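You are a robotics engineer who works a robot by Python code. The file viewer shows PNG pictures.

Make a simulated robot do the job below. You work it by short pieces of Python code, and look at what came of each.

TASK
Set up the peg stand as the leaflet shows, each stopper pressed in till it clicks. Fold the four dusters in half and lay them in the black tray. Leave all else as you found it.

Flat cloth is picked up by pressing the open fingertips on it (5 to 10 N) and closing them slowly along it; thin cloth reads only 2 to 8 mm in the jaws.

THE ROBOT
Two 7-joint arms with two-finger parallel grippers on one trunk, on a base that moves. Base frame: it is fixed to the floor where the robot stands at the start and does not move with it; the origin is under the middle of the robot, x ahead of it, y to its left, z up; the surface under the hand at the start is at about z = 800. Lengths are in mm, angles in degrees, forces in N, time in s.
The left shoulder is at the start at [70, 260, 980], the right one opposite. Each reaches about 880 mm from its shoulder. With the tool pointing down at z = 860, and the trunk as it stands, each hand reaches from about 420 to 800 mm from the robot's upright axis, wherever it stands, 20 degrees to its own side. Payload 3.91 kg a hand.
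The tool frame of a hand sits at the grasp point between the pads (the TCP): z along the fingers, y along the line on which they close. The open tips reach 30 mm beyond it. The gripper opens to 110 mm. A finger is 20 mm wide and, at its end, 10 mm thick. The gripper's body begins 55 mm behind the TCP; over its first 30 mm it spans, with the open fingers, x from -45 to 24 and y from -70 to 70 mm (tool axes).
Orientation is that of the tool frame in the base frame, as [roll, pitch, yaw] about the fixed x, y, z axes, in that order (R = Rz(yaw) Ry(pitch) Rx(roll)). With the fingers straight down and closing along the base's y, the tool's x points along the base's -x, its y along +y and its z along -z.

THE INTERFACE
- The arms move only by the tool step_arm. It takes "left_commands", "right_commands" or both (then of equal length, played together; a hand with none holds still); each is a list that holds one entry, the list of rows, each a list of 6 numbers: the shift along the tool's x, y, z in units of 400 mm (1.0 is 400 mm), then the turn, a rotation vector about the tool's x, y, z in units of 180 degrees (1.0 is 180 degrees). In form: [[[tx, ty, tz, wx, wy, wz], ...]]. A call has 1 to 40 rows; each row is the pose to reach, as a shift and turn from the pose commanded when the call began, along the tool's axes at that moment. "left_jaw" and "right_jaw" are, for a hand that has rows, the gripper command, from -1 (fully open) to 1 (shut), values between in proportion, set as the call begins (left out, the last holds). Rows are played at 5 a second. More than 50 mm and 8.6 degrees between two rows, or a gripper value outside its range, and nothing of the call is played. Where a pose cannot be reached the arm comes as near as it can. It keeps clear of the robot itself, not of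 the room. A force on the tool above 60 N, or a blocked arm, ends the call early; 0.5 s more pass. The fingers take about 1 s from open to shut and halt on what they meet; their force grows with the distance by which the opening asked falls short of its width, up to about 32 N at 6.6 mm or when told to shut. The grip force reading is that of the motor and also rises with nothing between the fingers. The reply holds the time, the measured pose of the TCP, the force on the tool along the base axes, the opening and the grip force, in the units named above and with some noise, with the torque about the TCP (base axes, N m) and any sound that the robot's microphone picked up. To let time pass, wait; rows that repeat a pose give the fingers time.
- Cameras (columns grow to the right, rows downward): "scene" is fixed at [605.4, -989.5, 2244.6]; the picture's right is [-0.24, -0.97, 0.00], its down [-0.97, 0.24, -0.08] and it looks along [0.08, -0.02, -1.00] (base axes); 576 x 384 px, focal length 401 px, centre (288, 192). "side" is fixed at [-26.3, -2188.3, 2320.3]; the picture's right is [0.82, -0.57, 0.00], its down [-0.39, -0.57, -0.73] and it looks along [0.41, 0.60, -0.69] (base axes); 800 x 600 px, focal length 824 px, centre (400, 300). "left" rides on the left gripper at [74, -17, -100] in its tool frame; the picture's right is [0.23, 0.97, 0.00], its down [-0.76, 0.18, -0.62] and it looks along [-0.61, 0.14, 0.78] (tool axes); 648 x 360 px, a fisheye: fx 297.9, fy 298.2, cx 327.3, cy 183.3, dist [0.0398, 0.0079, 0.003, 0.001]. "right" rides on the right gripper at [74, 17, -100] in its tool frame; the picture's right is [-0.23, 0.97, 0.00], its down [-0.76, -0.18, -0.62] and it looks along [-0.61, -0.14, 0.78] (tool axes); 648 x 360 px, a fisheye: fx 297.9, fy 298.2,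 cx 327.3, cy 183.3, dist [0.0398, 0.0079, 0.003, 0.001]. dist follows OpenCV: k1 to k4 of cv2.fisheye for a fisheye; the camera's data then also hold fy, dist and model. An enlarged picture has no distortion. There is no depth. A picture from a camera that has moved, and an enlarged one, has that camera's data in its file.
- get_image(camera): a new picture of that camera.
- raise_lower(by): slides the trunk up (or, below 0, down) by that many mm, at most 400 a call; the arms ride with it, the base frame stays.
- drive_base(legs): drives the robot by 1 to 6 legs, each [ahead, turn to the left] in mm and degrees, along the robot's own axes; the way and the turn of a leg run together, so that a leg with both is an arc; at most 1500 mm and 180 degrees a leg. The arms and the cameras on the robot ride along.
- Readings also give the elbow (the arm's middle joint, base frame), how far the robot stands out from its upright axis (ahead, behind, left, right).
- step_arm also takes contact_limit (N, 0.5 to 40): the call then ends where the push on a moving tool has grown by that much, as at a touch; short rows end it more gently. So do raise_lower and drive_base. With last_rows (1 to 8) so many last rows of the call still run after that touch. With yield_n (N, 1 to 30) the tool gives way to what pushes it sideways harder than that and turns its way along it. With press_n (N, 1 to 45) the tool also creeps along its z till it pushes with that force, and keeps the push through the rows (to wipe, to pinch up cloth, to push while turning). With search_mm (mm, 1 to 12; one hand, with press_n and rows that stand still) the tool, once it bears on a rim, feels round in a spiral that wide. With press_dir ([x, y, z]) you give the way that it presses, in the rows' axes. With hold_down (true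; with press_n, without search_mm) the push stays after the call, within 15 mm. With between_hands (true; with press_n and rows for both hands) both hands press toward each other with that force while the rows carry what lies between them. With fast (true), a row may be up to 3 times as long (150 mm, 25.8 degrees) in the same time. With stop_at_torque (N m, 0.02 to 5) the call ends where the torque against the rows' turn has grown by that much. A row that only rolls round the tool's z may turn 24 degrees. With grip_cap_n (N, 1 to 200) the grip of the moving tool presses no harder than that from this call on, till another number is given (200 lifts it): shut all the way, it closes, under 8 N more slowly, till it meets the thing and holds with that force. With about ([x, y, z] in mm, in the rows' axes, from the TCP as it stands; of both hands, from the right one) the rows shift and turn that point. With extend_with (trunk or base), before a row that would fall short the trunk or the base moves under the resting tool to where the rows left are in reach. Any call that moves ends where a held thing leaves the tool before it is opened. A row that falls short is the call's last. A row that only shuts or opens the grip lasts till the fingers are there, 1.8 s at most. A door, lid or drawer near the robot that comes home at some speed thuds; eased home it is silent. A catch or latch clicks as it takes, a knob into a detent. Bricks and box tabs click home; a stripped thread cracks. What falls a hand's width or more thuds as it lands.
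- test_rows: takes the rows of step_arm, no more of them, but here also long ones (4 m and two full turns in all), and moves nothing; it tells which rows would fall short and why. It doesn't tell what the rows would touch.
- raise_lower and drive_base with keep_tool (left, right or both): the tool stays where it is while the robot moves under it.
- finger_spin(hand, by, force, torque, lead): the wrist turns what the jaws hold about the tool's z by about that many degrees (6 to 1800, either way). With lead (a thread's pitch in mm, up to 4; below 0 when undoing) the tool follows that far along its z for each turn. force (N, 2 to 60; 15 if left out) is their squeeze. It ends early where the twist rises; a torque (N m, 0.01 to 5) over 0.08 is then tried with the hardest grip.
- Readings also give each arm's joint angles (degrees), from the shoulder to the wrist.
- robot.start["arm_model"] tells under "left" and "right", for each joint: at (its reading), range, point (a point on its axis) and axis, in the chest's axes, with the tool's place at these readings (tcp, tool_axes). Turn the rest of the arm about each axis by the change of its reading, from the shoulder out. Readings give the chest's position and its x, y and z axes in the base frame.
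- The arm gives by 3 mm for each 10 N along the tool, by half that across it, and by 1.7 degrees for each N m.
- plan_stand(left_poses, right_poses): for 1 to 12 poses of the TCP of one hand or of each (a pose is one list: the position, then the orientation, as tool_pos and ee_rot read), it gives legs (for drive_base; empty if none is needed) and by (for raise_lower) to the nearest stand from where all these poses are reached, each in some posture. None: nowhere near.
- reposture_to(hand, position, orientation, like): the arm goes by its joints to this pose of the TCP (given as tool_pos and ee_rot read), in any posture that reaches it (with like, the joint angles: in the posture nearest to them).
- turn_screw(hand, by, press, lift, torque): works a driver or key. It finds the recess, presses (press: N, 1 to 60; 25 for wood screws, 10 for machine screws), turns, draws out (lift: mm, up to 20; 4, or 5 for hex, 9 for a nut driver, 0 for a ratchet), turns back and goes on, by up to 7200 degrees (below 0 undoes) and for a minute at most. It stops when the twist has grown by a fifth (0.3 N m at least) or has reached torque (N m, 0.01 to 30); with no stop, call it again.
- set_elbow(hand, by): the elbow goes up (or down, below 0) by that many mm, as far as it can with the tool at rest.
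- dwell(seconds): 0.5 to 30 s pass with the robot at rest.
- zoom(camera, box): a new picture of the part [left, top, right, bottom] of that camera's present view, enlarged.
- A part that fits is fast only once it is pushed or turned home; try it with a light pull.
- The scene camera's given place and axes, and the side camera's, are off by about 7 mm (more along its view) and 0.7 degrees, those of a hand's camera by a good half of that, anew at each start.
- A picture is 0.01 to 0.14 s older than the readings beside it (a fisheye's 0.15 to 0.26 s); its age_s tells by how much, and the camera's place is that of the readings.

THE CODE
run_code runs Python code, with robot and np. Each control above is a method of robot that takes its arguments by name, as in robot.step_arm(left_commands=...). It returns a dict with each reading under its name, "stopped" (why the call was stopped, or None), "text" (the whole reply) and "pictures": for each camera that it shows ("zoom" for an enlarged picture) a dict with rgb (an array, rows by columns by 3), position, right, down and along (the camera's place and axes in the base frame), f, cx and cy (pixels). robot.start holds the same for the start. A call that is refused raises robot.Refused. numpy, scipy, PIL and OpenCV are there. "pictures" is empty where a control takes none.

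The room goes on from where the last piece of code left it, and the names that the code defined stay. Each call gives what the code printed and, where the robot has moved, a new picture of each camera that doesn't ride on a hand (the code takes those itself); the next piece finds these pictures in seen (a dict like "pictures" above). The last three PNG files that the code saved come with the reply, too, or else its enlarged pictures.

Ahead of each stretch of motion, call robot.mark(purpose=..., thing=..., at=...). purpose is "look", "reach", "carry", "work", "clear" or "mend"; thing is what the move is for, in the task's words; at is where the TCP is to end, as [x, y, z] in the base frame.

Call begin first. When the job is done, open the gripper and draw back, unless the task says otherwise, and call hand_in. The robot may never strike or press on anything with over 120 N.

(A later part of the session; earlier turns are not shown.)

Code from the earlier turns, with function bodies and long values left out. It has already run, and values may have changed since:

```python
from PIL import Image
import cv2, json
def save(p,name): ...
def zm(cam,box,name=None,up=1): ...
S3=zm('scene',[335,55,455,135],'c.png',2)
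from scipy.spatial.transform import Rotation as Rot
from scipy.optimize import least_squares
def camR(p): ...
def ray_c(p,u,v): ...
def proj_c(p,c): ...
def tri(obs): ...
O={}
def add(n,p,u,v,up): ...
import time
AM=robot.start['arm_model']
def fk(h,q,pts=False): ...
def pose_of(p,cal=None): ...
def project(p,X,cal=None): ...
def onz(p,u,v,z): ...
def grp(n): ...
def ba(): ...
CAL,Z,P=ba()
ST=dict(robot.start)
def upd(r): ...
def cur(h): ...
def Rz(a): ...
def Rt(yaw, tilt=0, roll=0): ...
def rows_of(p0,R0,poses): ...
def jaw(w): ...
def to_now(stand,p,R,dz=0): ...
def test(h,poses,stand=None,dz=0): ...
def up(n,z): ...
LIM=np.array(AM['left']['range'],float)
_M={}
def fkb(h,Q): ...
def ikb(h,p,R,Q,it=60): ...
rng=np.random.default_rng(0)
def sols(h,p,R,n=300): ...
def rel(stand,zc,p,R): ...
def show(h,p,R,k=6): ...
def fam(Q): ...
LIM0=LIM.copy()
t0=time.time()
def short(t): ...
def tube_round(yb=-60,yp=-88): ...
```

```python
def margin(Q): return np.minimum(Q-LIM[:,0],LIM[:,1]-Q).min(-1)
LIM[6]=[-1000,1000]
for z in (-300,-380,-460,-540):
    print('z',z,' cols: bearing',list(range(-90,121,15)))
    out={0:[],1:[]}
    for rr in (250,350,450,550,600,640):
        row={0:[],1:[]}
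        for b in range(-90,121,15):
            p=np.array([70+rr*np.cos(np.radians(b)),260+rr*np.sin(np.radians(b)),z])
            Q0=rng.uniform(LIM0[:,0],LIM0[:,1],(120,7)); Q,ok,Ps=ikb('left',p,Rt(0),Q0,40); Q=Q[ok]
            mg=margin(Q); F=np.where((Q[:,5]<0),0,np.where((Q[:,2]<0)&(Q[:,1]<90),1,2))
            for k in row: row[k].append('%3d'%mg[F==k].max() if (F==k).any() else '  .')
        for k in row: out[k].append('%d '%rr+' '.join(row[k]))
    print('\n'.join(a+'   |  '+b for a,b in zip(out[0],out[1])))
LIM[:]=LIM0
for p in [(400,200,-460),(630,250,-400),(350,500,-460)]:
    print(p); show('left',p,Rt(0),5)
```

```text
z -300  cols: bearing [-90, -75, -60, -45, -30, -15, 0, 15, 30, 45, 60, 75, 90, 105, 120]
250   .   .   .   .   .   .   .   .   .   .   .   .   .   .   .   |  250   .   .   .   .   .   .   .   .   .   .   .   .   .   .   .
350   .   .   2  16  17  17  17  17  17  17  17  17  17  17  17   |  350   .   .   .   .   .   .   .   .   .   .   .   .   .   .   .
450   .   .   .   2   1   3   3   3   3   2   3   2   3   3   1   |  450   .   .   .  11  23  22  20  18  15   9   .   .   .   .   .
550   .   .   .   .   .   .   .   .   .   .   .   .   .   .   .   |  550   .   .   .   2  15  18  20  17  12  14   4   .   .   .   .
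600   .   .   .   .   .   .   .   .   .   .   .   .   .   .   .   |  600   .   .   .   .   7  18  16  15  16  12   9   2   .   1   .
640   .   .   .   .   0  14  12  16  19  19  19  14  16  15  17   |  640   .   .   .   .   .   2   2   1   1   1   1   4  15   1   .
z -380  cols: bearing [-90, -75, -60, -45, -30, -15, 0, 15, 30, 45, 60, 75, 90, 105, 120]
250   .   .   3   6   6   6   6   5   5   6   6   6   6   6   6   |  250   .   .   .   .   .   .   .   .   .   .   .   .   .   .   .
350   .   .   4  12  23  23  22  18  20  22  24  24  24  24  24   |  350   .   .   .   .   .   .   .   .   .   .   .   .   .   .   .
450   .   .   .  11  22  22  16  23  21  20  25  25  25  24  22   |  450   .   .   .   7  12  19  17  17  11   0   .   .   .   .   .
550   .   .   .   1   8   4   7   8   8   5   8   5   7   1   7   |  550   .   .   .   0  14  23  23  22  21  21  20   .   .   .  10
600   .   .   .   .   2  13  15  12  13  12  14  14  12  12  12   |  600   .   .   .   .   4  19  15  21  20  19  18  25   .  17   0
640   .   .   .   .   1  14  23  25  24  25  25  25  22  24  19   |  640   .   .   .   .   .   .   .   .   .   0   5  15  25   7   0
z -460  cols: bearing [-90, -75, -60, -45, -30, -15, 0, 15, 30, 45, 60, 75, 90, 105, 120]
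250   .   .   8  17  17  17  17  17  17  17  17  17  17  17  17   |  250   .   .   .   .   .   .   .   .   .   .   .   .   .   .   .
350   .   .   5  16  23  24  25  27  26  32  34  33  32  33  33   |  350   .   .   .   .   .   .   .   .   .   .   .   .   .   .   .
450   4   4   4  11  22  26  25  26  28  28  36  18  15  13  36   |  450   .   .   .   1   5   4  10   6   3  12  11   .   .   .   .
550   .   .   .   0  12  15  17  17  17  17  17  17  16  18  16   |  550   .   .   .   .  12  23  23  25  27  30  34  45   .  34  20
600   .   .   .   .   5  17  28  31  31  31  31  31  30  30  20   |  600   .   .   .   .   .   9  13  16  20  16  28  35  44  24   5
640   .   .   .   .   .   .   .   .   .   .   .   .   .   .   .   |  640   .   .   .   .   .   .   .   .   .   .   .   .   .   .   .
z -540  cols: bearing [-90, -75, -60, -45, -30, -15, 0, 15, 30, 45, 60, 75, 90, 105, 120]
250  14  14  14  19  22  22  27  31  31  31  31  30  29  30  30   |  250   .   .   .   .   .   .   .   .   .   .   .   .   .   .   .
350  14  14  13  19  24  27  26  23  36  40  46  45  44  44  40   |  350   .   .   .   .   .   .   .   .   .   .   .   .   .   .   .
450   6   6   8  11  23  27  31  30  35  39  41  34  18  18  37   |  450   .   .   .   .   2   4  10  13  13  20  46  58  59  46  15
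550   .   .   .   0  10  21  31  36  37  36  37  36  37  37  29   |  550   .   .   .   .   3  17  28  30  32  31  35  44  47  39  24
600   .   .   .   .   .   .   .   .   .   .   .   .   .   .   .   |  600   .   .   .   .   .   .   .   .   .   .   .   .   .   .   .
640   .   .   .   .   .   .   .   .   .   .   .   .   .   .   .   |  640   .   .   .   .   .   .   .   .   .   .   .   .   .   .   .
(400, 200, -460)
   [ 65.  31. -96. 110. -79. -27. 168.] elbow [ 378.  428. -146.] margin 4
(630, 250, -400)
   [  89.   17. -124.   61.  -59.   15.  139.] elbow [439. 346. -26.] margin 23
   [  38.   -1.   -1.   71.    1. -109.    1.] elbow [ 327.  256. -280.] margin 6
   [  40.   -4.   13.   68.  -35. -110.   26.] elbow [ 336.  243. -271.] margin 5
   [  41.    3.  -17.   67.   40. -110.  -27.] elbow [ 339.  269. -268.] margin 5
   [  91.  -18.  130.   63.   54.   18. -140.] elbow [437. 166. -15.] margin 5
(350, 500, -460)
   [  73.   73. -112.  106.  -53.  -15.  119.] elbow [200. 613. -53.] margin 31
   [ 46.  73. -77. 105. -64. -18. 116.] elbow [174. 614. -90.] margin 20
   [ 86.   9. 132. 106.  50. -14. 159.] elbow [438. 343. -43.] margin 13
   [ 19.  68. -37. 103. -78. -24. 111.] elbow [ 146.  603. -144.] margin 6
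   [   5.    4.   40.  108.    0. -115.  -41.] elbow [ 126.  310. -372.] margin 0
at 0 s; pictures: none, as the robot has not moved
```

```python
for i in range(4):
    r=robot.get_image(camera='right'); p=r['pictures']['right']; print(list(r.keys()) if i==0 else '',p['position'],np.round(p['along'],4).tolist())
r=robot.zoom(camera='right',box=[40,130,148,190]); p=r['pictures']['zoom']; print(r['text'],p['rgb'].shape,{k:(np.round(v,4).tolist() if hasattr(v,'shape') else v) for k,v in p.items() if k!='rgb'})
from scipy.ndimage import map_coordinates, gaussian_filter, gaussian_filter1d
def pose_of(p,cal=None):
    c=(cal or CAL)[p['cam']]
    if '_R' not in p: p['_R']=camR(p)
    R=p['_R']; Rn=p.get('Rn',R)
    o=np.array(p['position'])+Rn@c[:3]; R=Rn@Rot.from_rotvec(np.radians(c[3:])).as_matrix()@Rn.T@R
    return o,R
def snap(cam):
    p=robot.get_image(camera=cam)['pictures'][cam]; p['cam']=cam; return p
def zoom_at(full,X,half_mm,maxz=6):
    cam=full['cam']; H,W=full['rgb'].shape[:2]; u,v=project(full,X)[0]; o,_=pose_of(full)
    hh=max(half_mm*full['f']/np.linalg.norm(X-o),H/2/maxz); hw=hh*W/H; hh=min(hh,H/2); hw=min(hw,W/2)
    u=np.clip(u,hw,W-hw); v=np.clip(v,hh,H-hh)
    p=robot.zoom(camera=cam,box=[float(u-hw),float(v-hh),float(u+hw),float(v+hh)])['pictures']['zoom']; p['cam']=cam; p['Rn']=camR(full); return p
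def back(p,uv,z,cal=None):
    o,R=pose_of(p,cal)
    if p.get('model')=='fisheye': d=np.array([ray_c(p,u,v) for u,v in uv])
    else: d=np.c_[(uv[:,0]-p['cx'])/p['f'],(uv[:,1]-p['cy'])/p.get('fy',p['f']),np.ones(len(uv))]
    d=d@R.T; return o+d*((z-o[2])/d[:,2])[:,None]
def fitc(XY,r=None,c0=None,tol=0.35):
    c0=XY.mean(0) if c0 is None else c0; best=(0,c0,r or 10)
    for _ in range(400):
        q=XY[rng.choice(len(XY),3,replace=False)]
        try: c=np.linalg.solve(2*(q[1:]-q[0]),(q[1:]**2).sum(1)-(q[0]**2).sum())
        except: continue
        rr=np.linalg.norm(q[0]-c)
        if r and abs(rr-r)>0.06*r+0.5: continue
        n=(abs(np.linalg.norm(XY-c,axis=1)-rr)<tol).sum()
        if n>best[0]: best=(n,c,rr)
    n,c,rr=best
    for _ in range(3):
        m=abs(np.linalg.norm(XY-c,axis=1)-rr)<tol*1.3
        if m.sum()<5: break
        s=least_squares(lambda x:np.linalg.norm(XY[m]-x[:2],axis=1)-x[2],np.r_[c,rr]); c,rr=s.x[:2],s.x[2]
    return c,rr,m
def rim(p,C,r,pol=-1,span=5,tol=0.35,n=120,arc=None):
    # pol -1: brighter inside than outside; +1: darker inside; 0: any colour step
    im=gaussian_filter(p['rgb'].astype(float),(1,1,0)); H,W=im.shape[:2]; C=np.array(C,float)
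    a=np.linspace(0,2*np.pi,n,endpoint=False) if arc is None else np.radians(np.linspace(*arc,n))
    for sp in (span,1.6):
        s=np.arange(-sp,sp+.01,0.08); pts=[]
        for t in a:
            X=C+np.outer(r+s,[np.cos(t),np.sin(t),0]); uv=project(p,X)
            if uv.min()<2 or uv[:,0].max()>W-2 or uv[:,1].max()>H-2: continue
            pr=np.array([map_coordinates(im[...,k],[uv[:,1]-.5,uv[:,0]-.5],order=1) for k in range(3)])
            g=gaussian_filter1d(pr,2,axis=1,order=1); g=np.linalg.norm(g,axis=0) if pol==0 else pol*g.sum(0)
            i=g.argmax()
            if 1<i<len(s)-2 and g[i]>0.15: pts.append(uv[i])
        pts=np.array(pts)
        if len(pts)<10: return None
        c,rr,m=fitc(back(p,pts,C[2])[:,:2],r,tol=tol); C=np.r_[c,C[2]]
    return dict(C=C,r=rr,uv=pts[m],n=int(m.sum()),p=p)
def draw(fs,name,cols=3,size=380):
    T=[]
    for f in fs:
        im=f['p']['rgb']; uv=project(f['p'],f['C']+f['r']*np.c_[np.cos(np.linspace(0,7,60)),np.sin(np.linspace(0,7,60)),np.zeros(60)])
        c=(uv.max(0)+uv.min(0))/2; h=(uv.max(0)-uv.min(0)).max()*0.75; k=size/(2*h)
        o=cv2.warpAffine(im,np.array([[k,0,size/2-k*(c[0]-.5)-.5],[0,k,size/2-k*(c[1]-.5)-.5]]),(size,size),flags=cv2.INTER_CUBIC)
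        for q in f['uv']: cv2.circle(o,tuple(np.round((q-c)*k+size/2-.5).astype(int).tolist()),1,(255,0,255),-1)
        T.append(o)
    while len(T)%cols: T.append(np.zeros_like(T[0]))
    Image.fromarray(np.vstack([np.hstack(T[i:i+cols]) for i in range(0,len(T),cols)])).save(name)
OD=dict(re=32,ye=38,bl=45,pu=52,**{'or':60})
FS={c:snap(c) for c in('scene','side')}
CIR=[]
for cam in('scene','side'):
    fs=[]
    for k in OD:
        p=zoom_at(FS[cam],P['t_'+k],50); f=rim(p,P['t_'+k],OD[k]/2,-1,2.5,0.5); f['name']='t_'+k; fs.append(f)
    for k,rr in zip(OD,(9.2,12,15.5,19,23)):
        p=zoom_at(FS[cam],P['p_'+k],50); f=rim(p,P['p_'+k],rr,-1,2,0.5); f['name']='p_'+k; fs.append(f)
    for f in fs: print(cam,f['name'],f['C'],round(f['r'],2),f['n'])
    draw(fs,cam+'.png',5,260); CIR+=fs
```

```text
['stopped', 'text', 'taken', 'pictures'] [ 310.  -485.5 1160.8] [0.6065, -0.1424, -0.7822]
 [ 310.  -485.5 1160.8] [0.6065, -0.1424, -0.7822]
 [ 310.  -485.5 1160.8] [0.6065, -0.1424, -0.7822]
 [ 310.  -485.5 1160.8] [0.6065, -0.1424, -0.7822]
3.24 times; it has an f, cx and cy of its own (648, 648, 3) {'position': [310.0, -485.5, 1160.8], 'right': [0.2278, 0.9737, -0.0006], 'down': [0.7618, -0.1779, 0.6231], 'along': [0.6065, -0.1424, -0.7822], 'f': 965.7, 'cx': 1298.4, 'cy': 429.3, 'age_s': 0.19}
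scene t_re [ 630.3 -923.3  889.2] 16.17 120
scene t_ye [  704.8 -1072.7   889.2] 19.16 120
scene t_bl [ 969.  -675.9  889.2] 22.54 113
scene t_pu [  982.  -1577.4   889.2] 26.07 114
scene t_or [ 865.5 -870.6  889.2] 30.1 109
scene p_re [ 443.  -881.   850.4] 8.83 120
scene p_ye [ 445.  -960.9  850.4] 11.88 120
scene p_bl [  447.1 -1040.8   850.4] 15.36 120
scene p_pu [  449.2 -1120.8   850.4] 18.83 120
scene p_or [  451.3 -1200.8   850.4] 22.79 120
side t_re [ 629.9 -923.6  889.2] 16.07 118
side t_ye [  704.4 -1073.1   889.2] 19.02 110
side t_bl [ 968.4 -677.   889.2] 22.51 116
side t_pu [  981.9 -1577.7   889.2] 26.03 118
side t_or [ 865.  -871.4  889.2] 30.0 118
side p_re [ 442.8 -880.6  850.4] 8.88 113
side p_ye [ 444.9 -960.4  850.4] 11.86 115
side p_bl [  447.  -1040.3   850.4] 15.36 112
side p_pu [  449.2 -1120.2   850.4] 18.84 114
side p_or [  451.3 -1200.1   850.4] 22.82 110
at 0 s; pictures: scene.png, side.png
```

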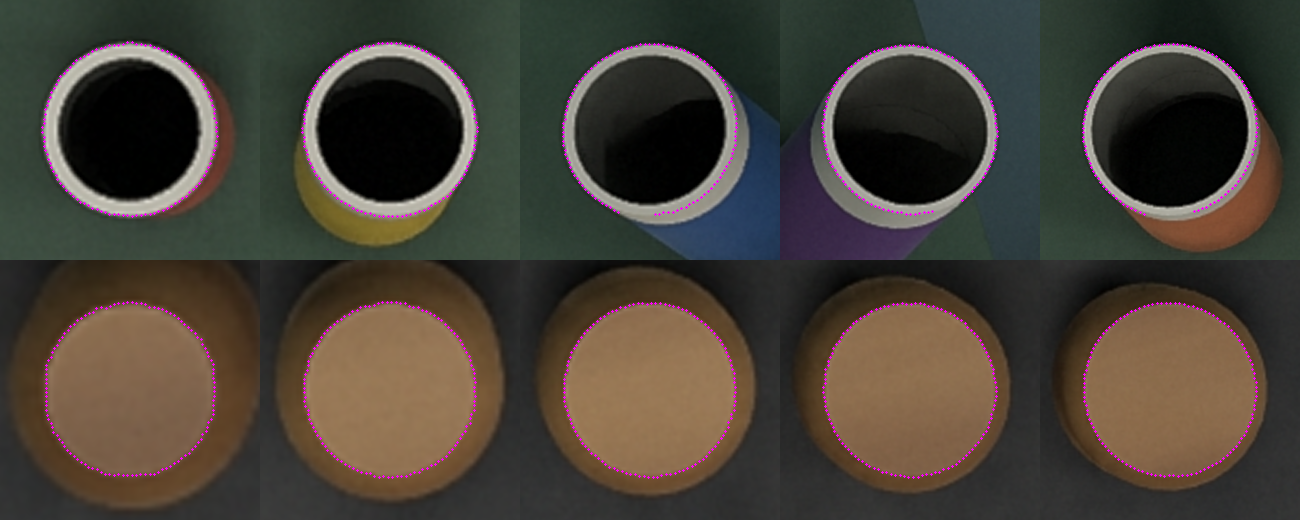

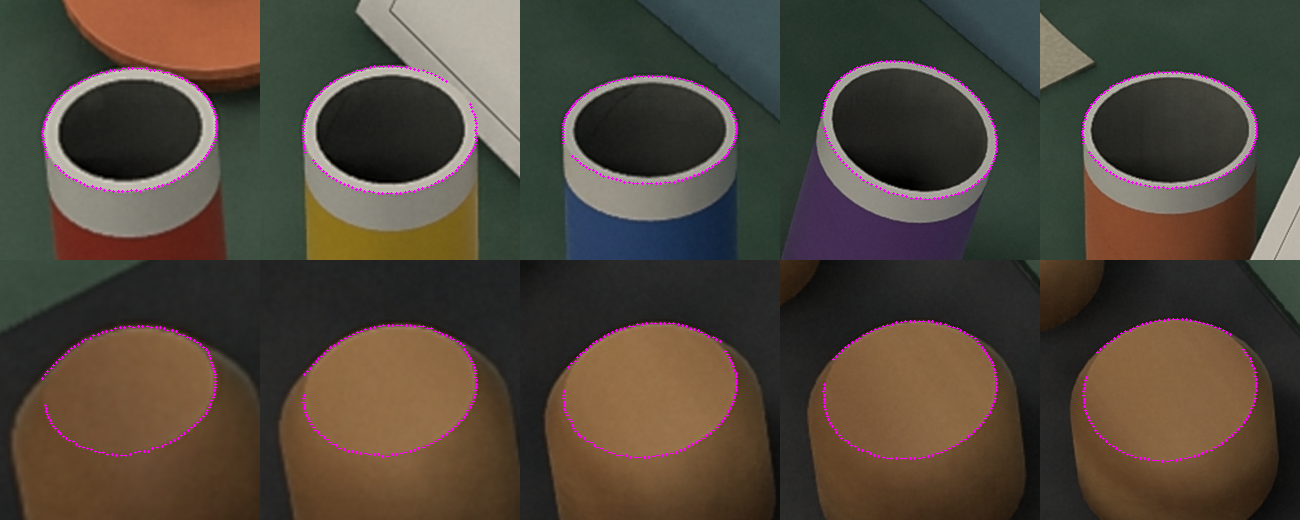

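```python
fs=[]
for cam in('scene','side'):
    for k in OD:
        p=zoom_at(FS[cam],P['k_'+k],50)
        f=rim(p,P['k_'+k],7,0,1.8,0.4); f['name']='k_'+k
        g=rim(p,P['k_'+k]-[0,0,14],OD[k]/2+1,0,3,0.4); g['name']='f_'+k
        print(cam,k,f['C'],round(f['r'],2),f['n'],g['C'],round(g['r'],2),g['n'])
        CIR+=[f,g]; fs.append(dict(g,uv=np.r_[f['uv'],g['uv']][::2]))
draw(fs,'a.png',5,300)
print('wall foot / table back edge', onz(S3,400/2,128/2,800), onz(S3,400/2,113/2,800), onz(S3,100/2,214/2,800),onz(S3,100/2,200/2,800))
p=zm('scene',[340,55,436,119],'b.png',2); p['cam']='scene'; W1=p
```

```text
scene re [ 1020.6 -1367.6   824.8] 7.52 120 [ 1020.5 -1367.2   810.8] 16.63 120
scene ye [  661.3 -1239.4   824.8] 7.52 120 [  661.3 -1239.3   810.8] 19.5 120
scene bl [  915.5 -1446.7   824.8] 7.51 105 [  915.4 -1446.7   810.8] 22.85 69
scene pu [ 1008.1 -1444.5   824.8] 7.47 120 [ 1008.3 -1444.3   810.8] 26.34 81
scene or [ 703.7 -823.5  824.8] 7.46 120 [ 703.8 -823.4  810.8] 30.43 120
side re [ 1020.8 -1367.4   824.8] 7.81 116 [ 1020.4 -1367.9   810.8] 16.56 79
side ye [  661.1 -1239.2   824.8] 7.46 90 [  661.1 -1239.4   810.8] 19.43 112
side bl [  915.6 -1446.5   824.8] 7.58 120 [  915.3 -1446.9   810.8] 22.9 119
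side pu [ 1008.3 -1444.4   824.8] 7.57 118 [ 1008.1 -1444.7   810.8] 26.4 117
side or [ 703.3 -823.5  824.8] 7.5 120 [ 703.3 -823.8  810.8] 30.39 109
wall foot / table back edge [ 1088.8 -1451.8   800. ] [ 1094.6 -1453.4   800. ] [ 1083.  -1329.8   800. ] [ 1088.4 -1331.2   800. ]
at 0 s; pictures: a.png, b.png
```

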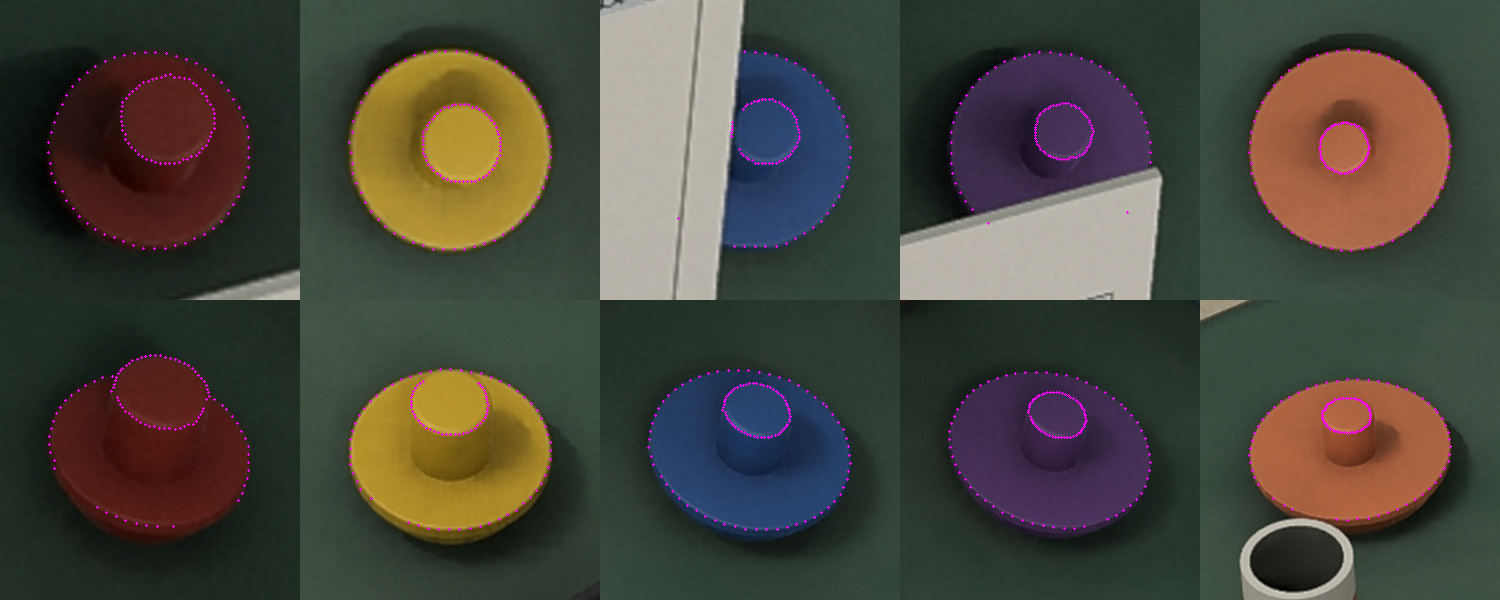

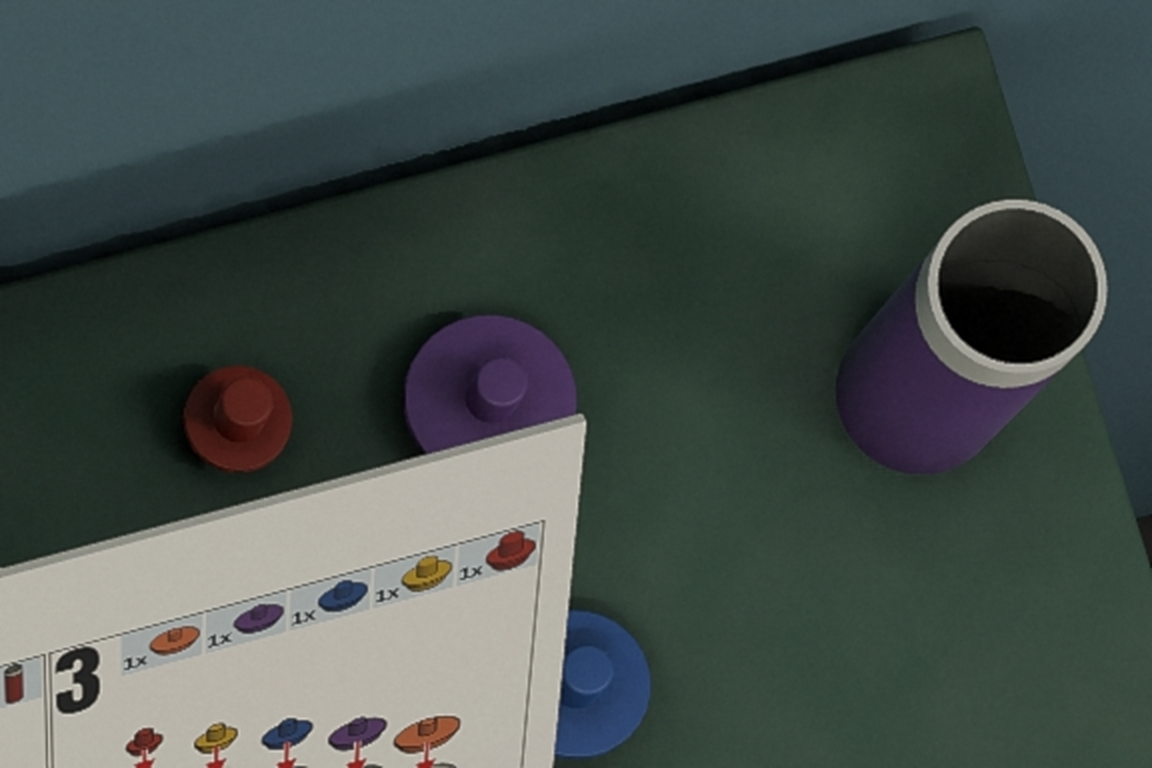

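```python
from scipy.spatial.transform import Slerp
def dense(W,ds=25,da=6):
    out=[W[0]]
    for (p0,R0),(p1,R1) in zip(W[:-1],W[1:]):
        rv=Rot.from_matrix(R1@R0.T).as_rotvec(); n=int(max(1,np.ceil(max(np.linalg.norm(np.array(p1)-p0)/ds,np.degrees(np.linalg.norm(rv))/da))))
        out+=[(np.array(p0)+(np.array(p1)-p0)*i/n,Rot.from_rotvec(rv*i/n).as_matrix()@R0) for i in range(1,n+1)]
    return out
def center(h,p,R,Q,it=4,st=3):
    for _ in range(it):
        X,T,Ps,As=fkb(h,Q); J=np.concatenate([np.cross(As,X[:,None]-Ps)/300,As],2).transpose(0,2,1)
        N=np.linalg.svd(J)[2][:,-1]
        g=np.exp(-(Q-LIM[:,0])/8)-np.exp(-(LIM[:,1]-Q)/8); w=(np.exp(-(Q-LIM[:,0])/8)+np.exp(-(LIM[:,1]-Q)/8))/8
        s=np.clip((g*N).sum(1)/((w*N*N).sum(1)+1e-9),-st,st)
        Q,ok,Ps=ikb(h,p,R,np.clip(Q+N*s[:,None],LIM[:,0],LIM[:,1]),3)
    return Q,ok,Ps
LF=np.array([[762.6,-971,801],[775.4,-1391.6,801],[914.3,-966.8,1064]])
def d_leaf(X):
    e1=LF[1]-LF[0]; e2=LF[2]-LF[0]; d=X-LF[0]; a=np.clip(d@e1/(e1@e1),0,1); b=np.clip(d@e2/(e2@e2),0,1)
    return np.linalg.norm(d-a[...,None]*e1-b[...,None]*e2,axis=-1)
def d_wall(X): return (1091-(X[...,1]+1370)*0.03)-X[...,0]
BODY=np.array([[x,y,z] for x in(-45,24) for y in(-70,-35,0,35,70) for z in(-55,-85)]+[[x,y,z] for x in(-45,35) for y in(-50,50) for z in(-100,-120)],float)
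def hand_pts(h,p,R):
    cy=17 if h=='right' else -17
    return p+np.r_[BODY,[[74+a,cy+b,-108+c] for a in(-20,24) for b in(-20,20) for c in(-22,22)]]@R.T
def follow(h,stand,zc,W,Q0=None,verbose=True,n=150):
    D=dense(W); p,R=rel(stand,zc,*D[0])
    if Q0 is None:
        Q,_=sols(h,p,R,n)
        if not len(Q): print('no start'); return None
        Q,ok,_=center(h,p,R,Q,20); keep=[]
        for i in np.argsort(-margin(Q)):
            if ok[i] and all(np.abs(Q[i]-Q[j]).max()>15 for j in keep): keep.append(i)
        Q=Q[keep]
    else: Q=np.atleast_2d(np.array(Q0,float))
    H=[];M=[];CL=[];EZ=[]
    for pw,Rw in D:
        p,R=rel(stand,zc,pw,Rw); Qp=Q; Q,ok,Ps=ikb(h,p,R,Q,8); Q,ok,Ps=center(h,p,R,Q,2)
        Pw=Ps@Rz(stand[2]).T+[stand[0],stand[1],zc]
        S=np.stack([Pw[:,5],Pw[:,4],(Pw[:,4]*2+Pw[:,3])/3,(Pw[:,4]+2*Pw[:,3])/3,Pw[:,3],Pw[:,6]],1); rad=np.array([60,60,48,48,80,42])
        hp=hand_pts(h,pw,Rw)
        CL.append(np.c_[np.minimum((d_leaf(S)-rad).min(1),d_leaf(hp).min()),np.minimum((d_wall(S)-rad).min(1),d_wall(hp).min())])
        H.append(Q); M.append(np.where(ok&(np.abs(Q-Qp).max(1)<25),margin(Q),-1)); EZ.append(Pw[:,3,2])
    H=np.array(H);M=np.array(M);CL=np.array(CL); b=M.min(0).argmax() if M.min(0).max()>0 else (M>0).sum(0).argmax()
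    if verbose: print(stand,zc,'margin',round(M[:,b].min()),'at',D[M[:,b].argmin()][0].round(),'q',H[M[:,b].argmin(),b].round(),'fails',(M[:,b]<0).sum(),'leaf/wall',CL[:,b].min(0).round(),'q0',H[0,b].round())
    return H[:,b],M[:,b],D
def roundA(yp=-88.5):
    L=[]
    for k,yw in [('re',yp),('ye',yp),('bl',-60),('or',-75)]:
        t='t_'+k;pg='p_'+k
        L+=[(up(t,985),Rt(yw)),(up(t,878),Rt(yw)),(up(t,985),Rt(yw))]+([((720,-880,1000),Rt(-85))] if k=='or' else [])+[(up(pg,1010),Rt(yp)),(up(pg,895),Rt(yp)),(up(pg,985),Rt(yp))]
    L+=[(up('k_or',960),Rt(-80)),(up('k_or',842),Rt(-80)),(up('k_or',1000),Rt(-80))]
    return L
for A in [(156,-733,-50),(140,-680,-58),(120,-640,-65)]:
    for zc in (1200,1260,1320): follow('left',A,zc,roundA())
```

```text
(156, -733, -50) 1200 margin -1 at [ 467. -886. 1007.] q [ 143.   -0. -142.  144.  -22.    5.  172.] fails 16 leaf/wall [45. 19.] q0 [ 120.   32. -124.  123.  -63.   12.  137.]
(156, -733, -50) 1260 margin -1 at [ 467. -886. 1007.] q [ 131.   -4. -145.  144.  -23.   -7.  172.] fails 11 leaf/wall [45. 19.] q0 [ 110.   32. -124.  121.  -62.    3.  136.]
(156, -733, -50) 1320 margin -1 at [ 443. -881. 1010.] q [ 120.   -8. -147.  141.  -24.  -16.  172.] fails 7 leaf/wall [45. 19.] q0 [ 101.   32. -123.  117.  -62.   -4.  133.]
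(140, -680, -58) 1200 margin -1 at [ 443. -881. 1010.] q [ 151.   -9. -147.  143.   -2.    5.  172.] fails 10 leaf/wall [45. 19.] q0 [ 120.   38. -126.  119.  -65.   13.  136.]
(140, -680, -58) 1260 margin -1 at [ 443. -881. 1010.] q [ 131.    2. -147.  142.  -24.   -4.  172.] fails 11 leaf/wall [45. 19.] q0 [ 110.   39. -125.  117.  -64.    5.  134.]
(140, -680, -58) 1320 margin -1 at [ 443. -881. 1010.] q [ 118.    2. -147.  139.  -29.  -13.  172.] fails 5 leaf/wall [45. 19.] q0 [ 101.   38. -123.  113.  -62.   -2.  131.]
(120, -640, -65) 1200 margin -1 at [ 443. -881. 1010.] q [ 146.    5. -147.  141.  -17.    7.  172.] fails 10 leaf/wall [45. 19.] q0 [ 121.   45. -128.  116.  -67.   13.  133.]
(120, -640, -65) 1260 margin -1 at [ 443. -881. 1010.] q [ 133.    4. -147.  140.  -20.   -4.  172.] fails 7 leaf/wall [45. 19.] q0 [ 111.   46. -126.  114.  -66.    5.  131.]
(120, -640, -65) 1320 margin -1 at [ 443. -881. 1010.] q [ 119.    8. -147.  137.  -30.  -12.  172.] fails 1 leaf/wall [45. 19.] q0 [ 101.   46. -123.  110.  -63.   -1.  128.]
at 0 s; pictures: none, as the robot has not moved
```

```python
def axis_for(h,S,a):
    o=Rz(a)@np.array([70,260 if h=='left' else -260,0]); return (round(S[0]-o[0]),round(S[1]-o[1]),a)
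def roundA(yp=-135,yk=dict(re=-130,ye=-130,bl=-110,**{'or':-100})):
    L=[]
    for k in ['re','ye','bl','or']:
        t='t_'+k;pg='p_'+k;yw=yk[k]
        L+=[(up(t,975),Rt(yw)),(up(t,878),Rt(yw)),(up(t,960),Rt(yw))]+([((720,-880,985),Rt(-115))] if k=='or' else [])+[(up(pg,975),Rt(yp)),(up(pg,895),Rt(yp)),(up(pg,975),Rt(yp))]
    L+=[(up('k_or',960),Rt(-120)),(up('k_or',842),Rt(-120)),(up('k_or',1000),Rt(-120))]
    return L
t0=time.time()
for S in [(400,-600),(380,-580),(420,-580)]:
  for a in (-65,-75,-85):
    for zc in (1240,1300): follow('left',axis_for('left',S,a),zc,roundA(),n=60)
print(time.time()-t0)
```

```text
(135, -646, -65) 1240 margin 2 at [ 443. -881.  975.] q [ 114.   19. -125.  142.  -56.   -5.  134.] fails 0 leaf/wall [23. 28.] q0 [ 113.   45. -126.  118.  -66.    6.   94.]
(135, -646, -65) 1300 margin 6 at [ 443. -881.  975.] q [ 102.   19. -125.  138.  -60.  -14.  131.] fails 0 leaf/wall [23. 28.] q0 [ 103.   45. -124.  114.  -64.   -2.   91.]
(131, -600, -75) 1240 margin -1 at [ 772. -783.  975.] q [ 147.   85. -147.  112.  -84.    2.   70.] fails 46 leaf/wall [23. 28.] q0 [ 115.   56. -128.  118.  -69.    5.   93.]
(131, -600, -75) 1300 margin 6 at [ 443. -881.  975.] q [ 102.   30. -126.  138.  -62.  -14.  131.] fails 0 leaf/wall [23. 28.] q0 [ 104.   56. -125.  114.  -66.   -2.   91.]
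(135, -553, -85) 1240 margin 0 at [ 443. -881.  975.] q [124. -23. 145. 142.  41.  -6. 120.] fails 0 leaf/wall [23. 28.] q0 [115.  -2. 123. 119.  51.   8. 113.]
(135, -553, -85) 1300 margin 0 at [ 443. -881.  975.] q [113. -23. 145. 138.  42. -15. 123.] fails 0 leaf/wall [23. 28.] q0 [105.  -2. 124. 115.  54.   0. 116.]
(115, -626, -65) 1240 margin 6 at [ 881. -724.  975.] q [ 121.   75. -133.   82.  -78.    9.   45.] fails 0 leaf/wall [23. 28.] q0 [ 112.   44. -126.  111.  -66.    8.   88.]
(115, -626, -65) 1300 margin -1 at [  452. -1201.   895.] q [  81.  -17. -147.   22.  -53.   44.   79.] fails 1 leaf/wall [23. 28.] q0 [ 102.   44. -124.  108.  -64.    1.   86.]
(111, -580, -75) 1240 margin -1 at [ 816. -759.  975.] q [ 143.   85. -147.   96.  -84.    4.   57.] fails 5 leaf/wall [23. 28.] q0 [ 115.   55. -128.  111.  -69.    7.   88.]
(111, -580, -75) 1300 margin 1 at [  452. -1201.   895.] q [  82.   -7. -146.   24.  -51.   44.   81.] fails 0 leaf/wall [23. 28.] q0 [ 104.   55. -125.  108.  -65.    1.   86.]
(115, -533, -85) 1240 margin 1 at [ 446. -961.  975.] q [121. -22. 142. 121.  44.   7. 132.] fails 0 leaf/wall [23. 28.] q0 [113.  -1. 122. 112.  52.  11. 117.]
(115, -533, -85) 1300 margin 2 at [  452. -1201.   895.] q [  82.    3. -145.   24.  -51.   44.   81.] fails 0 leaf/wall [23. 28.] q0 [ 105.   65. -125.  107.  -68.   -0.   85.]
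(155, -626, -65) 1240 margin 4 at [ 925. -700.  975.] q [ 124.   79. -134.   82.  -80.    8.   45.] fails 0 leaf/wall [23. 28.] q0 [ 112.   41. -126.  116.  -64.    6.   97.]
(155, -626, -65) 1300 margin 1 at [  452. -1201.   895.] q [  83.  -19. -146.   27.  -52.   41.   85.] fails 0 leaf/wall [23. 28.] q0 [ 102.   41. -124.  113.  -63.   -1.   94.]
(151, -580, -75) 1240 margin -1 at [ 816. -759.  975.] q [ 149.   85. -147.  107.  -84.    3.   67.] fails 14 leaf/wall [23. 28.] q0 [ 114.   51. -127.  116.  -67.    6.   96.]
(151, -580, -75) 1300 margin 4 at [  452. -1201.   895.] q [  82.  -10. -143.   25.  -54.   41.   82.] fails 0 leaf/wall [23. 28.] q0 [ 103.   51. -124.  113.  -65.   -1.   94.]
(155, -533, -85) 1240 margin -1 at [ 443. -881.  975.] q [125. -23. 147. 139.  41.  -4. 123.] fails 22 leaf/wall [23. 28.] q0 [115.  -5. 125. 117.  51.   8. 118.]
(155, -533, -85) 1300 margin -1 at [ 443. -881.  975.] q [114. -23. 147. 134.  42. -12. 125.] fails 19 leaf/wall [23. 28.] q0 [105.  -5. 126. 114.  53.   1. 121.]
23.87851619720459
at 0 s; pictures: none, as the robot has not moved
```

```python
def rnd(ks,yp=-135,yk=dict(re=-130,ye=-130,bl=-110,**{'or':-100})):
    L=[]
    for k in ks:
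        t='t_'+k;pg='p_'+k;yw=yk[k]
        L+=[(up(t,975),Rt(yw)),(up(t,878),Rt(yw)),(up(t,960),Rt(yw))]+([((720,-880,985),Rt(-115))] if k=='or' else [])+[(up(pg,975),Rt(yp)),(up(pg,895),Rt(yp)),(up(pg,975),Rt(yp))]
    return L
KO=[(up('k_or',960),Rt(-120)),(up('k_or',842),Rt(-120)),(up('k_or',1000),Rt(-120))]
for S in [(400,-560),(420,-545)]:
  for a in (-58,-64):
    for zc in (1280,1320):
        A1=axis_for('left',S,a); r=follow('left',A1,zc,rnd(['re','ye','bl']),n=60)
        A2=(round(A1[0]+110*np.cos(np.radians(a))),round(A1[1]+110*np.sin(np.radians(a))),a); follow('left',A2,zc,rnd(['or'])+KO,n=60); print()
```

```text
(142, -638, -58) 1280 margin 12 at [ 443. -881.  975.] q [ 106.   12. -122.  132.  -59.   -6.  127.] fails 0 leaf/wall [60. 28.] q0 [ 105.   33. -124.  108.  -62.    4.   90.]
(200, -731, -58) 1280 margin 5 at [ 704. -824. 1000.] q [ 115.   61. -129.  139.  -70.   -4.  101.] fails 0 leaf/wall [ 36. 138.] q0 [ 108.   61. -126.   99.  -68.    5.   84.]

(142, -638, -58) 1320 margin 16 at [ 443. -881.  975.] q [  99.   12. -123.  128.  -60.  -11.  124.] fails 0 leaf/wall [60. 28.] q0 [  99.   33. -123.  105.  -61.    0.   88.]
(200, -731, -58) 1320 margin 9 at [ 704. -824. 1000.] q [ 106.   61. -127.  135.  -68.  -11.   98.] fails 0 leaf/wall [ 36. 138.] q0 [ 100.   61. -123.   96.  -65.    2.   83.]

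(136, -611, -64) 1280 margin 12 at [ 903. -712.  975.] q [ 109.   73. -128.   80.  -72.    9.   47.] fails 0 leaf/wall [60. 28.] q0 [ 105.   39. -124.  108.  -63.    4.   90.]
(184, -710, -64) 1280 margin 6 at [ 704. -824. 1000.] q [ 118.   70. -131.  138.  -74.   -4.   98.] fails 0 leaf/wall [ 36. 138.] q0 [ 110.   68. -127.   97.  -71.    5.   81.]

(136, -611, -64) 1320 margin 16 at [ 443. -881.  975.] q [  99.   18. -123.  128.  -60.  -11.  124.] fails 0 leaf/wall [60. 28.] q0 [  99.   39. -123.  105.  -62.   -0.   88.]
(184, -710, -64) 1320 margin 9 at [ 704. -824. 1000.] q [ 107.   70. -127.  135.  -71.  -10.   95.] fails 0 leaf/wall [ 36. 138.] q0 [ 101.   68. -123.   95.  -67.    2.   80.]

(162, -623, -58) 1280 margin 14 at [ 969. -676.  975.] q [ 105.   65. -127.   66.  -70.   15.   40.] fails 0 leaf/wall [60. 28.] q0 [ 105.   29. -123.  107.  -62.    5.   93.]
(220, -716, -58) 1280 margin 4 at [ 704. -824. 1000.] q [ 114.   56. -129.  140.  -68.   -5.  106.] fails 0 leaf/wall [ 36. 133.] q0 [ 108.   59. -126.  102.  -68.    5.   89.]

(162, -623, -58) 1320 margin 18 at [  705. -1073.   878.] q [  79.    2. -129.   27.  -59.   28.   55.] fails 0 leaf/wall [60. 28.] q0 [  99.   29. -122.  104.  -61.    1.   91.]
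(220, -716, -58) 1320 margin 6 at [  452. -1201.   895.] q [  81.  -17. -116.   52.  -66.    8.   85.] fails 0 leaf/wall [ 36. 133.] q0 [ 100.   59. -123.   99.  -65.    1.   87.]

(156, -596, -64) 1280 margin 12 at [ 925. -700.  975.] q [ 109.   73. -127.   79.  -72.    9.   48.] fails 0 leaf/wall [60. 28.] q0 [ 105.   36. -124.  107.  -63.    4.   93.]
(204, -695, -64) 1280 margin 5 at [ 704. -824. 1000.] q [ 117.   65. -130.  139.  -71.   -5.  104.] fails 0 leaf/wall [ 36. 138.] q0 [ 109.   66. -127.  100.  -70.    4.   86.]

(156, -596, -64) 1320 margin 17 at [ 903. -712.  975.] q [ 100.   72. -123.   82.  -67.    6.   51.] fails 0 leaf/wall [60. 28.] q0 [  99.   35. -123.  104.  -62.    0.   91.]
(204, -695, -64) 1320 margin 8 at [ 704. -824. 1000.] q [ 106.   65. -127.  136.  -69.  -11.  101.] fails 0 leaf/wall [ 36. 138.] q0 [ 100.   66. -123.   98.  -66.    1.   85.]
at 0 s; pictures: none, as the robot has not moved
```

```python
def brief(r,hs=('left','right')):
    s='t %.1f stopped %s'%(r['time'],r['stopped'])
    for h in hs:
        s+='\n %s pos %s rot %s F %s T %s w %s g %s q %s'%(h,r[h+'_tool_pos'],r[h+'_ee_rot'],r[h+'_wrist_force'],r[h+'_torque'],r[h+'_width'],r[h+'_grasp_force'],np.round(r[h+'_joint angles']))
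    known=set(robot.start.keys())
    ex={k:v for k,v in r.items() if k not in known}
    print(s,'\n base',r['robot x, y, heading'],'chest',r['chest position'],ex if ex else '')
    for l in r['text'].split('\n'):
        if l.split(':')[0] not in r: print(' >',l)
def sim_legs(s,legs):
    x,y,a=s
    for d,t in legs:
        ch=d if abs(t)<1e-6 else 2*d/np.radians(t)*np.sin(np.radians(t)/2)
        x+=ch*np.cos(np.radians(a+t/2)); y+=ch*np.sin(np.radians(a+t/2)); a+=t
    return np.array([x,y,a])
s0=ST['robot x, y, heading']; A1=(140,-620,-62)
f=lambda v:sim_legs(s0,[[0,v[0]],[v[1],0],[200,v[2]]])-A1
v=least_squares(f,[-80,400,18]).x; legs=[[0,round(v[0],1)],[round(v[1]),0],[200,round(v[2],1)]]; print(legs)
robot.mark(purpose='reach',thing='red tube',at=[630,-923,878])
r=upd(robot.raise_lower(by=330)); brief(r)
r=upd(robot.drive_base(legs=legs)); brief(r); print(r['pictures'].keys(), r['stands out'])
```

```text
[[0, np.float64(-79.8)], [442, 0], [200, np.float64(17.9)]]
t 4.5 stopped None
 left pos [311.6, -55.3, 1414.2] rot [179.9, -0.1, -180.0] F [0.0, -0.1, -0.1] T [0.01, 0.0, 0.0] w 110.2 g 0.1 q [ 158.   -4.  -99.   95.  -60.   66. -157.]
 right pos [385.3, -503.5, 1388.5] rot [180.0, 0.0, -180.0] F [-0.2, -0.2, -0.1] T [0.04, -0.02, 0.0] w 110.2 g 0.0 q [ -6. 146.   8.  96. -79.  55. 109.] 
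 base [-2.4, 3.3, -0.1] chest [0.2, -0.5, 1309.8] 
t 12.5 stopped None
 left pos [236.7, -927.1, 1415.1] rot [179.9, 0.0, 117.7] F [-0.3, -0.3, -0.4] T [0.05, -0.02, -0.01] w 110.2 g 0.1 q [ 158.   -4.  -99.   95.  -60.   66. -158.]
 right pos [-125.7, -1200.3, 1389.6] rot [-180.0, 0.0, 117.6] F [-0.4, 0.3, -0.2] T [-0.02, -0.05, 0.0] w 110.2 g 0.1 q [ -6. 147.   8.  96. -79.  56. 109.] 
 base [139.4, -626.0, -62.4] chest [140.8, -625.8, 1309.6] 
dict_keys([]) [430.0, 280.0, 320.0, 570.0]
at 12 s; pictures: scene, side
```

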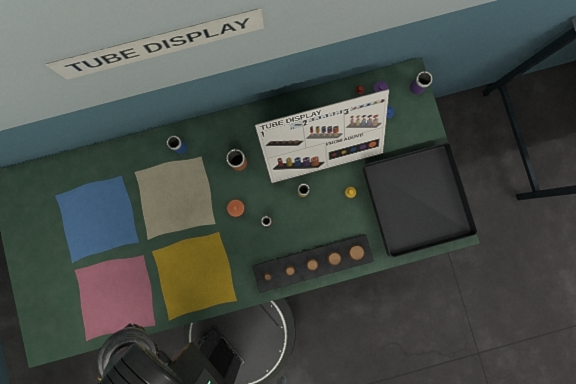

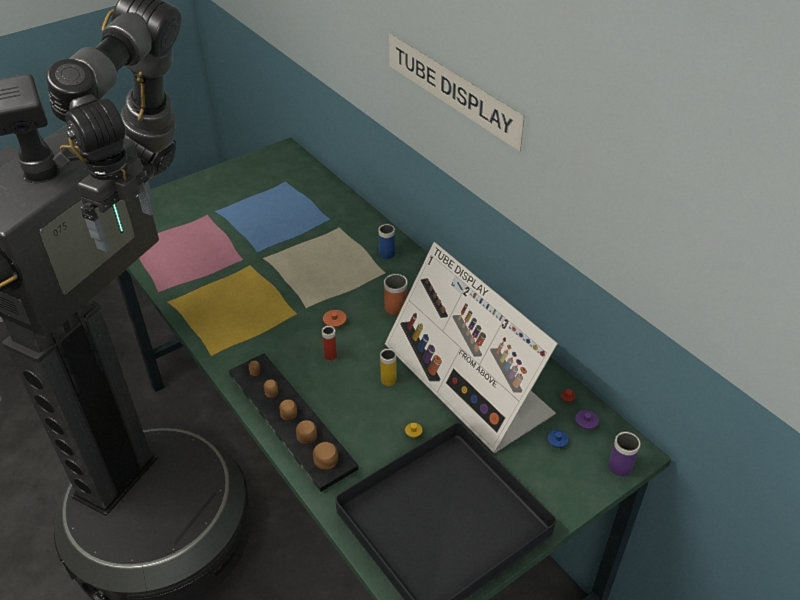

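```python
def stand():
    c=ST['chest position']; ax=ST['chest axes'][0]; return (c[0],c[1],np.degrees(np.arctan2(ax[1],ax[0]))),c[2]
def eul(R): return [float(x) for x in Rot.from_matrix(R).as_euler('xyz',degrees=True)]
s,zc=stand()
H,M,D=follow('left',s,zc,rnd(['re','ye','bl']),n=80)
r=upd(robot.reposture_to(hand='left',position=[630.0,-923.0,975.0],orientation=eul(Rt(-130)),like=[float(x) for x in H[0]])); brief(r,['left'])
L1=snap('left'); Image.fromarray(L1['rgb']).resize((1296,720),Image.LANCZOS).save('a.png')
print(L1['position'])
print(test('left',rnd(['re','ye','bl'])))
```

```text
(140.8, -625.8, np.float64(-62.36635114300901)) 1309.6 margin 13 at [ 443. -881.  975.] q [ 101.   16. -123.  131.  -60.  -11.  126.] fails 0 leaf/wall [60. 28.] q0 [ 101.   38. -123.  108.  -62.    0.   90.]
t 17.7 stopped None
 left pos [629.9, -922.7, 975.0] rot [-180.0, 0.1, 49.9] F [0.1, -0.4, -0.1] T [0.05, 0.01, 0.0] w 110.2 g 0.1 q [ 100.   38. -122.  108.  -63.   -0.   90.] 
 base [139.3, -625.7, -62.4] chest [141.4, -625.9, 1311.0] 
[ 664.3 -855.1 1075.2]
every row is in reach
at 18 s; pictures: scene, side, a.png
```

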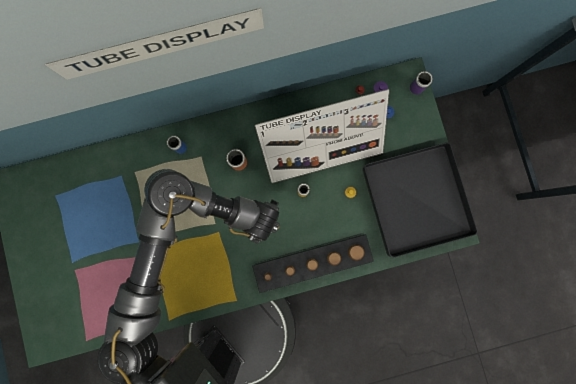

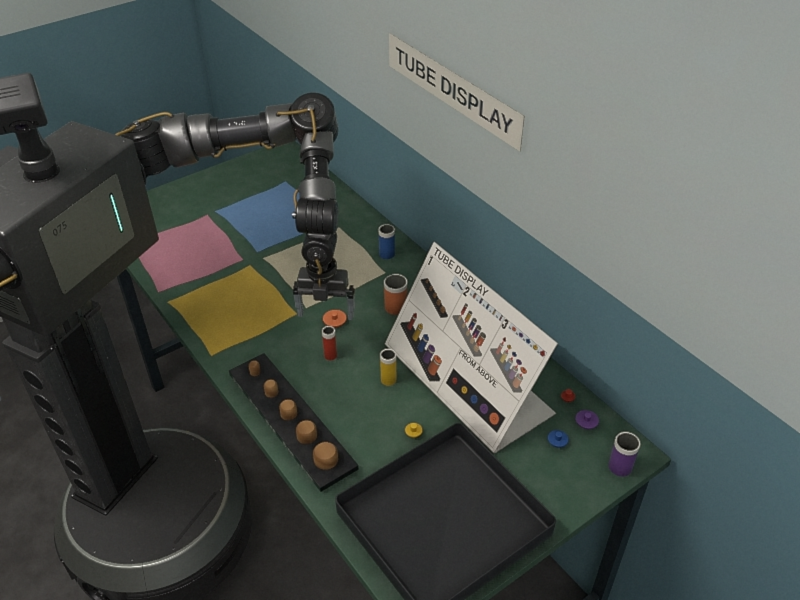

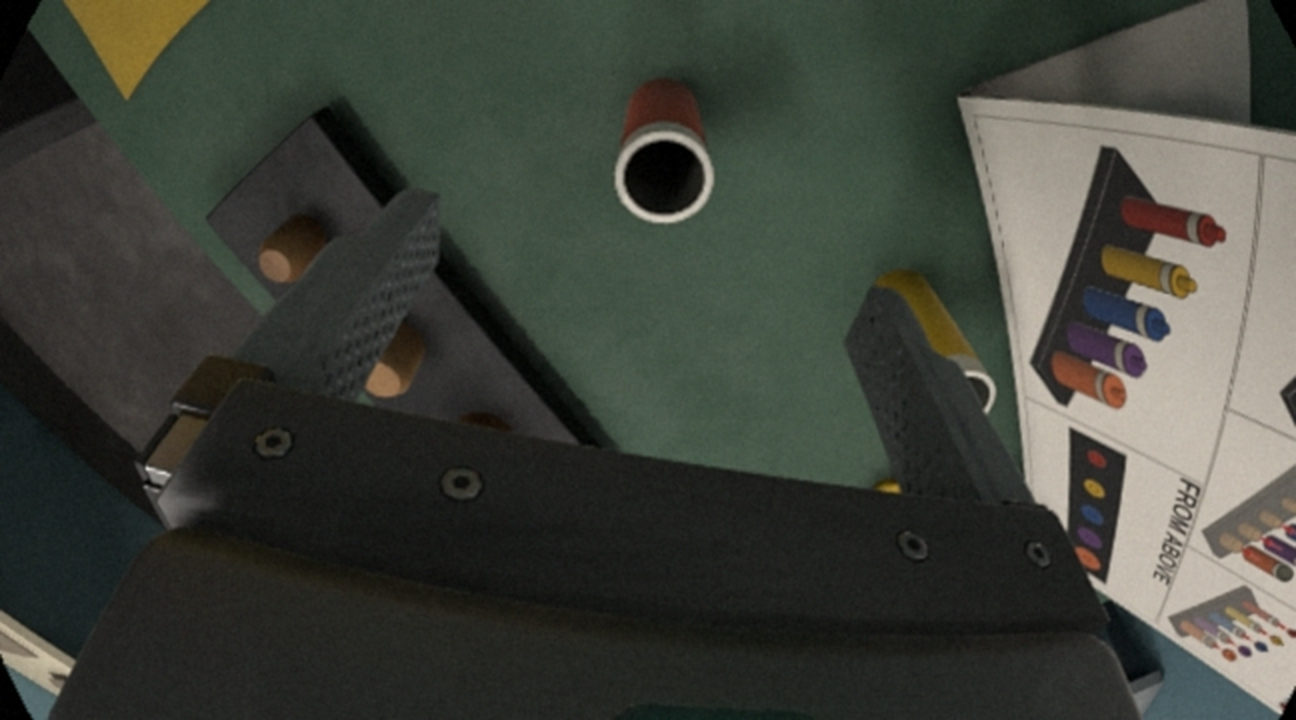

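```python
RAD={'t_'+k:OD[k]/2 for k in OD}; RAD.update({'p_'+k:v for k,v in zip(OD,(8.85,11.87,15.36,18.84,22.8))}); RAD.update({'k_'+k:7.5 for k in OD}); RAD.update({'f_'+k:OD[k]/2+.42 for k in OD}); RAD.update({'m_'+k:OD[k]/2 for k in OD})
for k in OD: P['f_'+k]=P['k_'+k]-[0,0,14]
NS=[0]
def look(full,names,span=5,name='a.png'):
    fs=[]; NS[0]+=1
    for n in names:
        p=zoom_at(full,P[n],RAD[n]+12); p['shot']=NS[0]
        f=rim(p,P[n],RAD[n],-1 if n[0] in 'tpm' else 0,span if n[0]!='k' else min(span,2.5),0.4)
        if f is None: print(n,'none'); continue
        f['name']=n; fs.append(f); print(n,f['C'],'d',np.round(f['C']-P[n],1)[:2],'r %.2f/%.2f'%(f['r'],RAD[n]),f['n'])
    if fs and name: draw(fs,name,min(4,len(fs)),320)
    return fs
def grp(n):
    if n[:3] in('bl_','be_','pk_','ye_') or n.startswith('tab_'): return 'table'
    return {'t_':'tube','k_':'knob','p_':'peg','b_':'board','f_':'flange','m_':'mouth'}.get(n[:2],n)
def ba2(verbose=True):
    global CAL
    pn=[n for n in O if len(O[n])>1 and n not in RAD and not n.startswith('tr_')]; cn=sorted({f['name'] for f in CIR}); nm=pn+cn; ix={n:i for i,n in enumerate(nm)}
    gs=sorted({grp(n) for n in nm}); cams=list(CAL); shots=sorted({f['p']['shot'] for f in CIR if f['p']['cam'] in('left','right')})
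    x0=np.r_[np.concatenate([CAL[c] for c in cams]),[np.mean([P[n][2] for n in nm if grp(n)==g]) for g in gs],np.ravel([P[n][:2] for n in nm]),np.zeros(3*len(shots))]
    sub=[f['uv'][np.linspace(0,len(f['uv'])-1,16).astype(int)] for f in CIR]
    def un(x):
        a=24+len(gs); b=a+2*len(nm)
        return {c:x[6*i:6*i+6] for i,c in enumerate(cams)},dict(zip(gs,x[24:a])),x[a:b].reshape(-1,2),dict(zip(shots,x[b:].reshape(-1,3)))
    def fun(x):
        cal,Z,XY,SH=un(x); r=[x[len(x)-3*len(shots):]/0.45]
        for c in cams:
            s=(5,0.45) if c in('scene','side') else (2.5,0.25); r+=[cal[c][:3]/s[0],cal[c][3:]/s[1]]
        for n in pn:
            X=np.r_[XY[ix[n]],Z[grp(n)]]
            for p,u,v in O[n]: r.append((project(p,X,cal)[0]-[u,v])/(1.2 if p['cam'] in('scene','side') else 1.0))
        for f,uv in zip(CIR,sub):
            n=f['name']; sh=SH.get(f['p'].get('shot'),np.zeros(3)) if f['p']['cam'] in('left','right') else np.zeros(3)
            q=back(f['p'],uv,Z[grp(n)]-sh[2],cal)[:,:2]+sh[:2]; d=np.linalg.norm(q-XY[ix[n]],axis=1)-RAD[n]
            r.append((d-0.7*d.mean())/0.3)
        return np.concatenate(r)
    s=least_squares(fun,x0,loss='soft_l1',x_scale='jac',max_nfev=15); CAL,Z,XY,SH=un(s.x)
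    for n in nm: P[n]=np.r_[XY[ix[n]],Z[grp(n)]]
    if verbose:
        print('rms %.2f'%np.sqrt(np.mean(s.fun**2)),{c:np.round(CAL[c],2).tolist() for c in CAL}); print({k:round(float(v),1) for k,v in Z.items() if not k.startswith('lf')}); print('shots',{k:np.round(v,1).tolist() for k,v in SH.items()})
fs=look(L1,['t_re','p_re'])
```

```text
t_re [ 633.4 -915.5  889.2] d [3.1 7.6] r 15.96/16.00 120
p_re [ 445.1 -873.6  850.4] d [1.6 7.3] r 8.86/8.85 116
at 18 s; pictures: a.png
```

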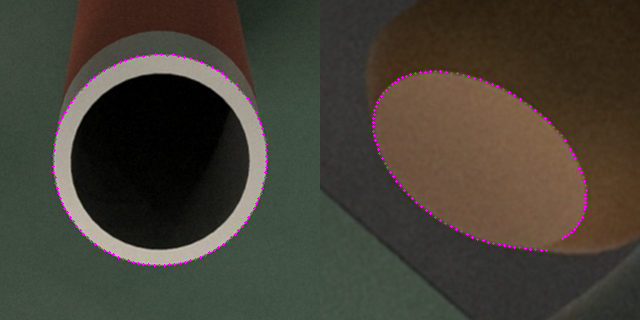

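```python
fsL1=fs
def tool_from_cam(full,h):
    # tool pose that belongs to a hand picture
    return cur(h)
p0,R0_=cur('left')
def overlay(p,pts,name=None,up=1.5,lines=()):
    im=cv2.resize(p['rgb'],None,fx=up,fy=up,interpolation=cv2.INTER_CUBIC); im=np.clip(im.astype(float)*1.6,0,255).astype(np.uint8)
    for q in project(p,np.array(pts))*up: cv2.circle(im,tuple(np.round(q-.5).astype(int).tolist()),2,(255,0,255),-1)
    if name: Image.fromarray(im).save(name)
    return im
tips=lambda p,R,w:[p+R@np.array([x,s*y,z]) for s in(-1,1) for x in(-10,10) for y,z in((w/2,30),(w/2,15),(w/2,0),(w/2+10,30))]
T=tips(p0,R0_,110.2)
F1=zoom_at(L1,p0+R0_@np.array([0,-55,15]),30); F2=zoom_at(L1,p0+R0_@np.array([0,55,15]),30)
Image.fromarray(np.hstack([overlay(F1,T,up=1),overlay(F2,T,up=1)])).save('a.png')
G=zoom_at(snap('side'),p0+[0,0,-10],90); overlay(G,T,'b.png')
```

```text
at 18 s; pictures: a.png, b.png
```

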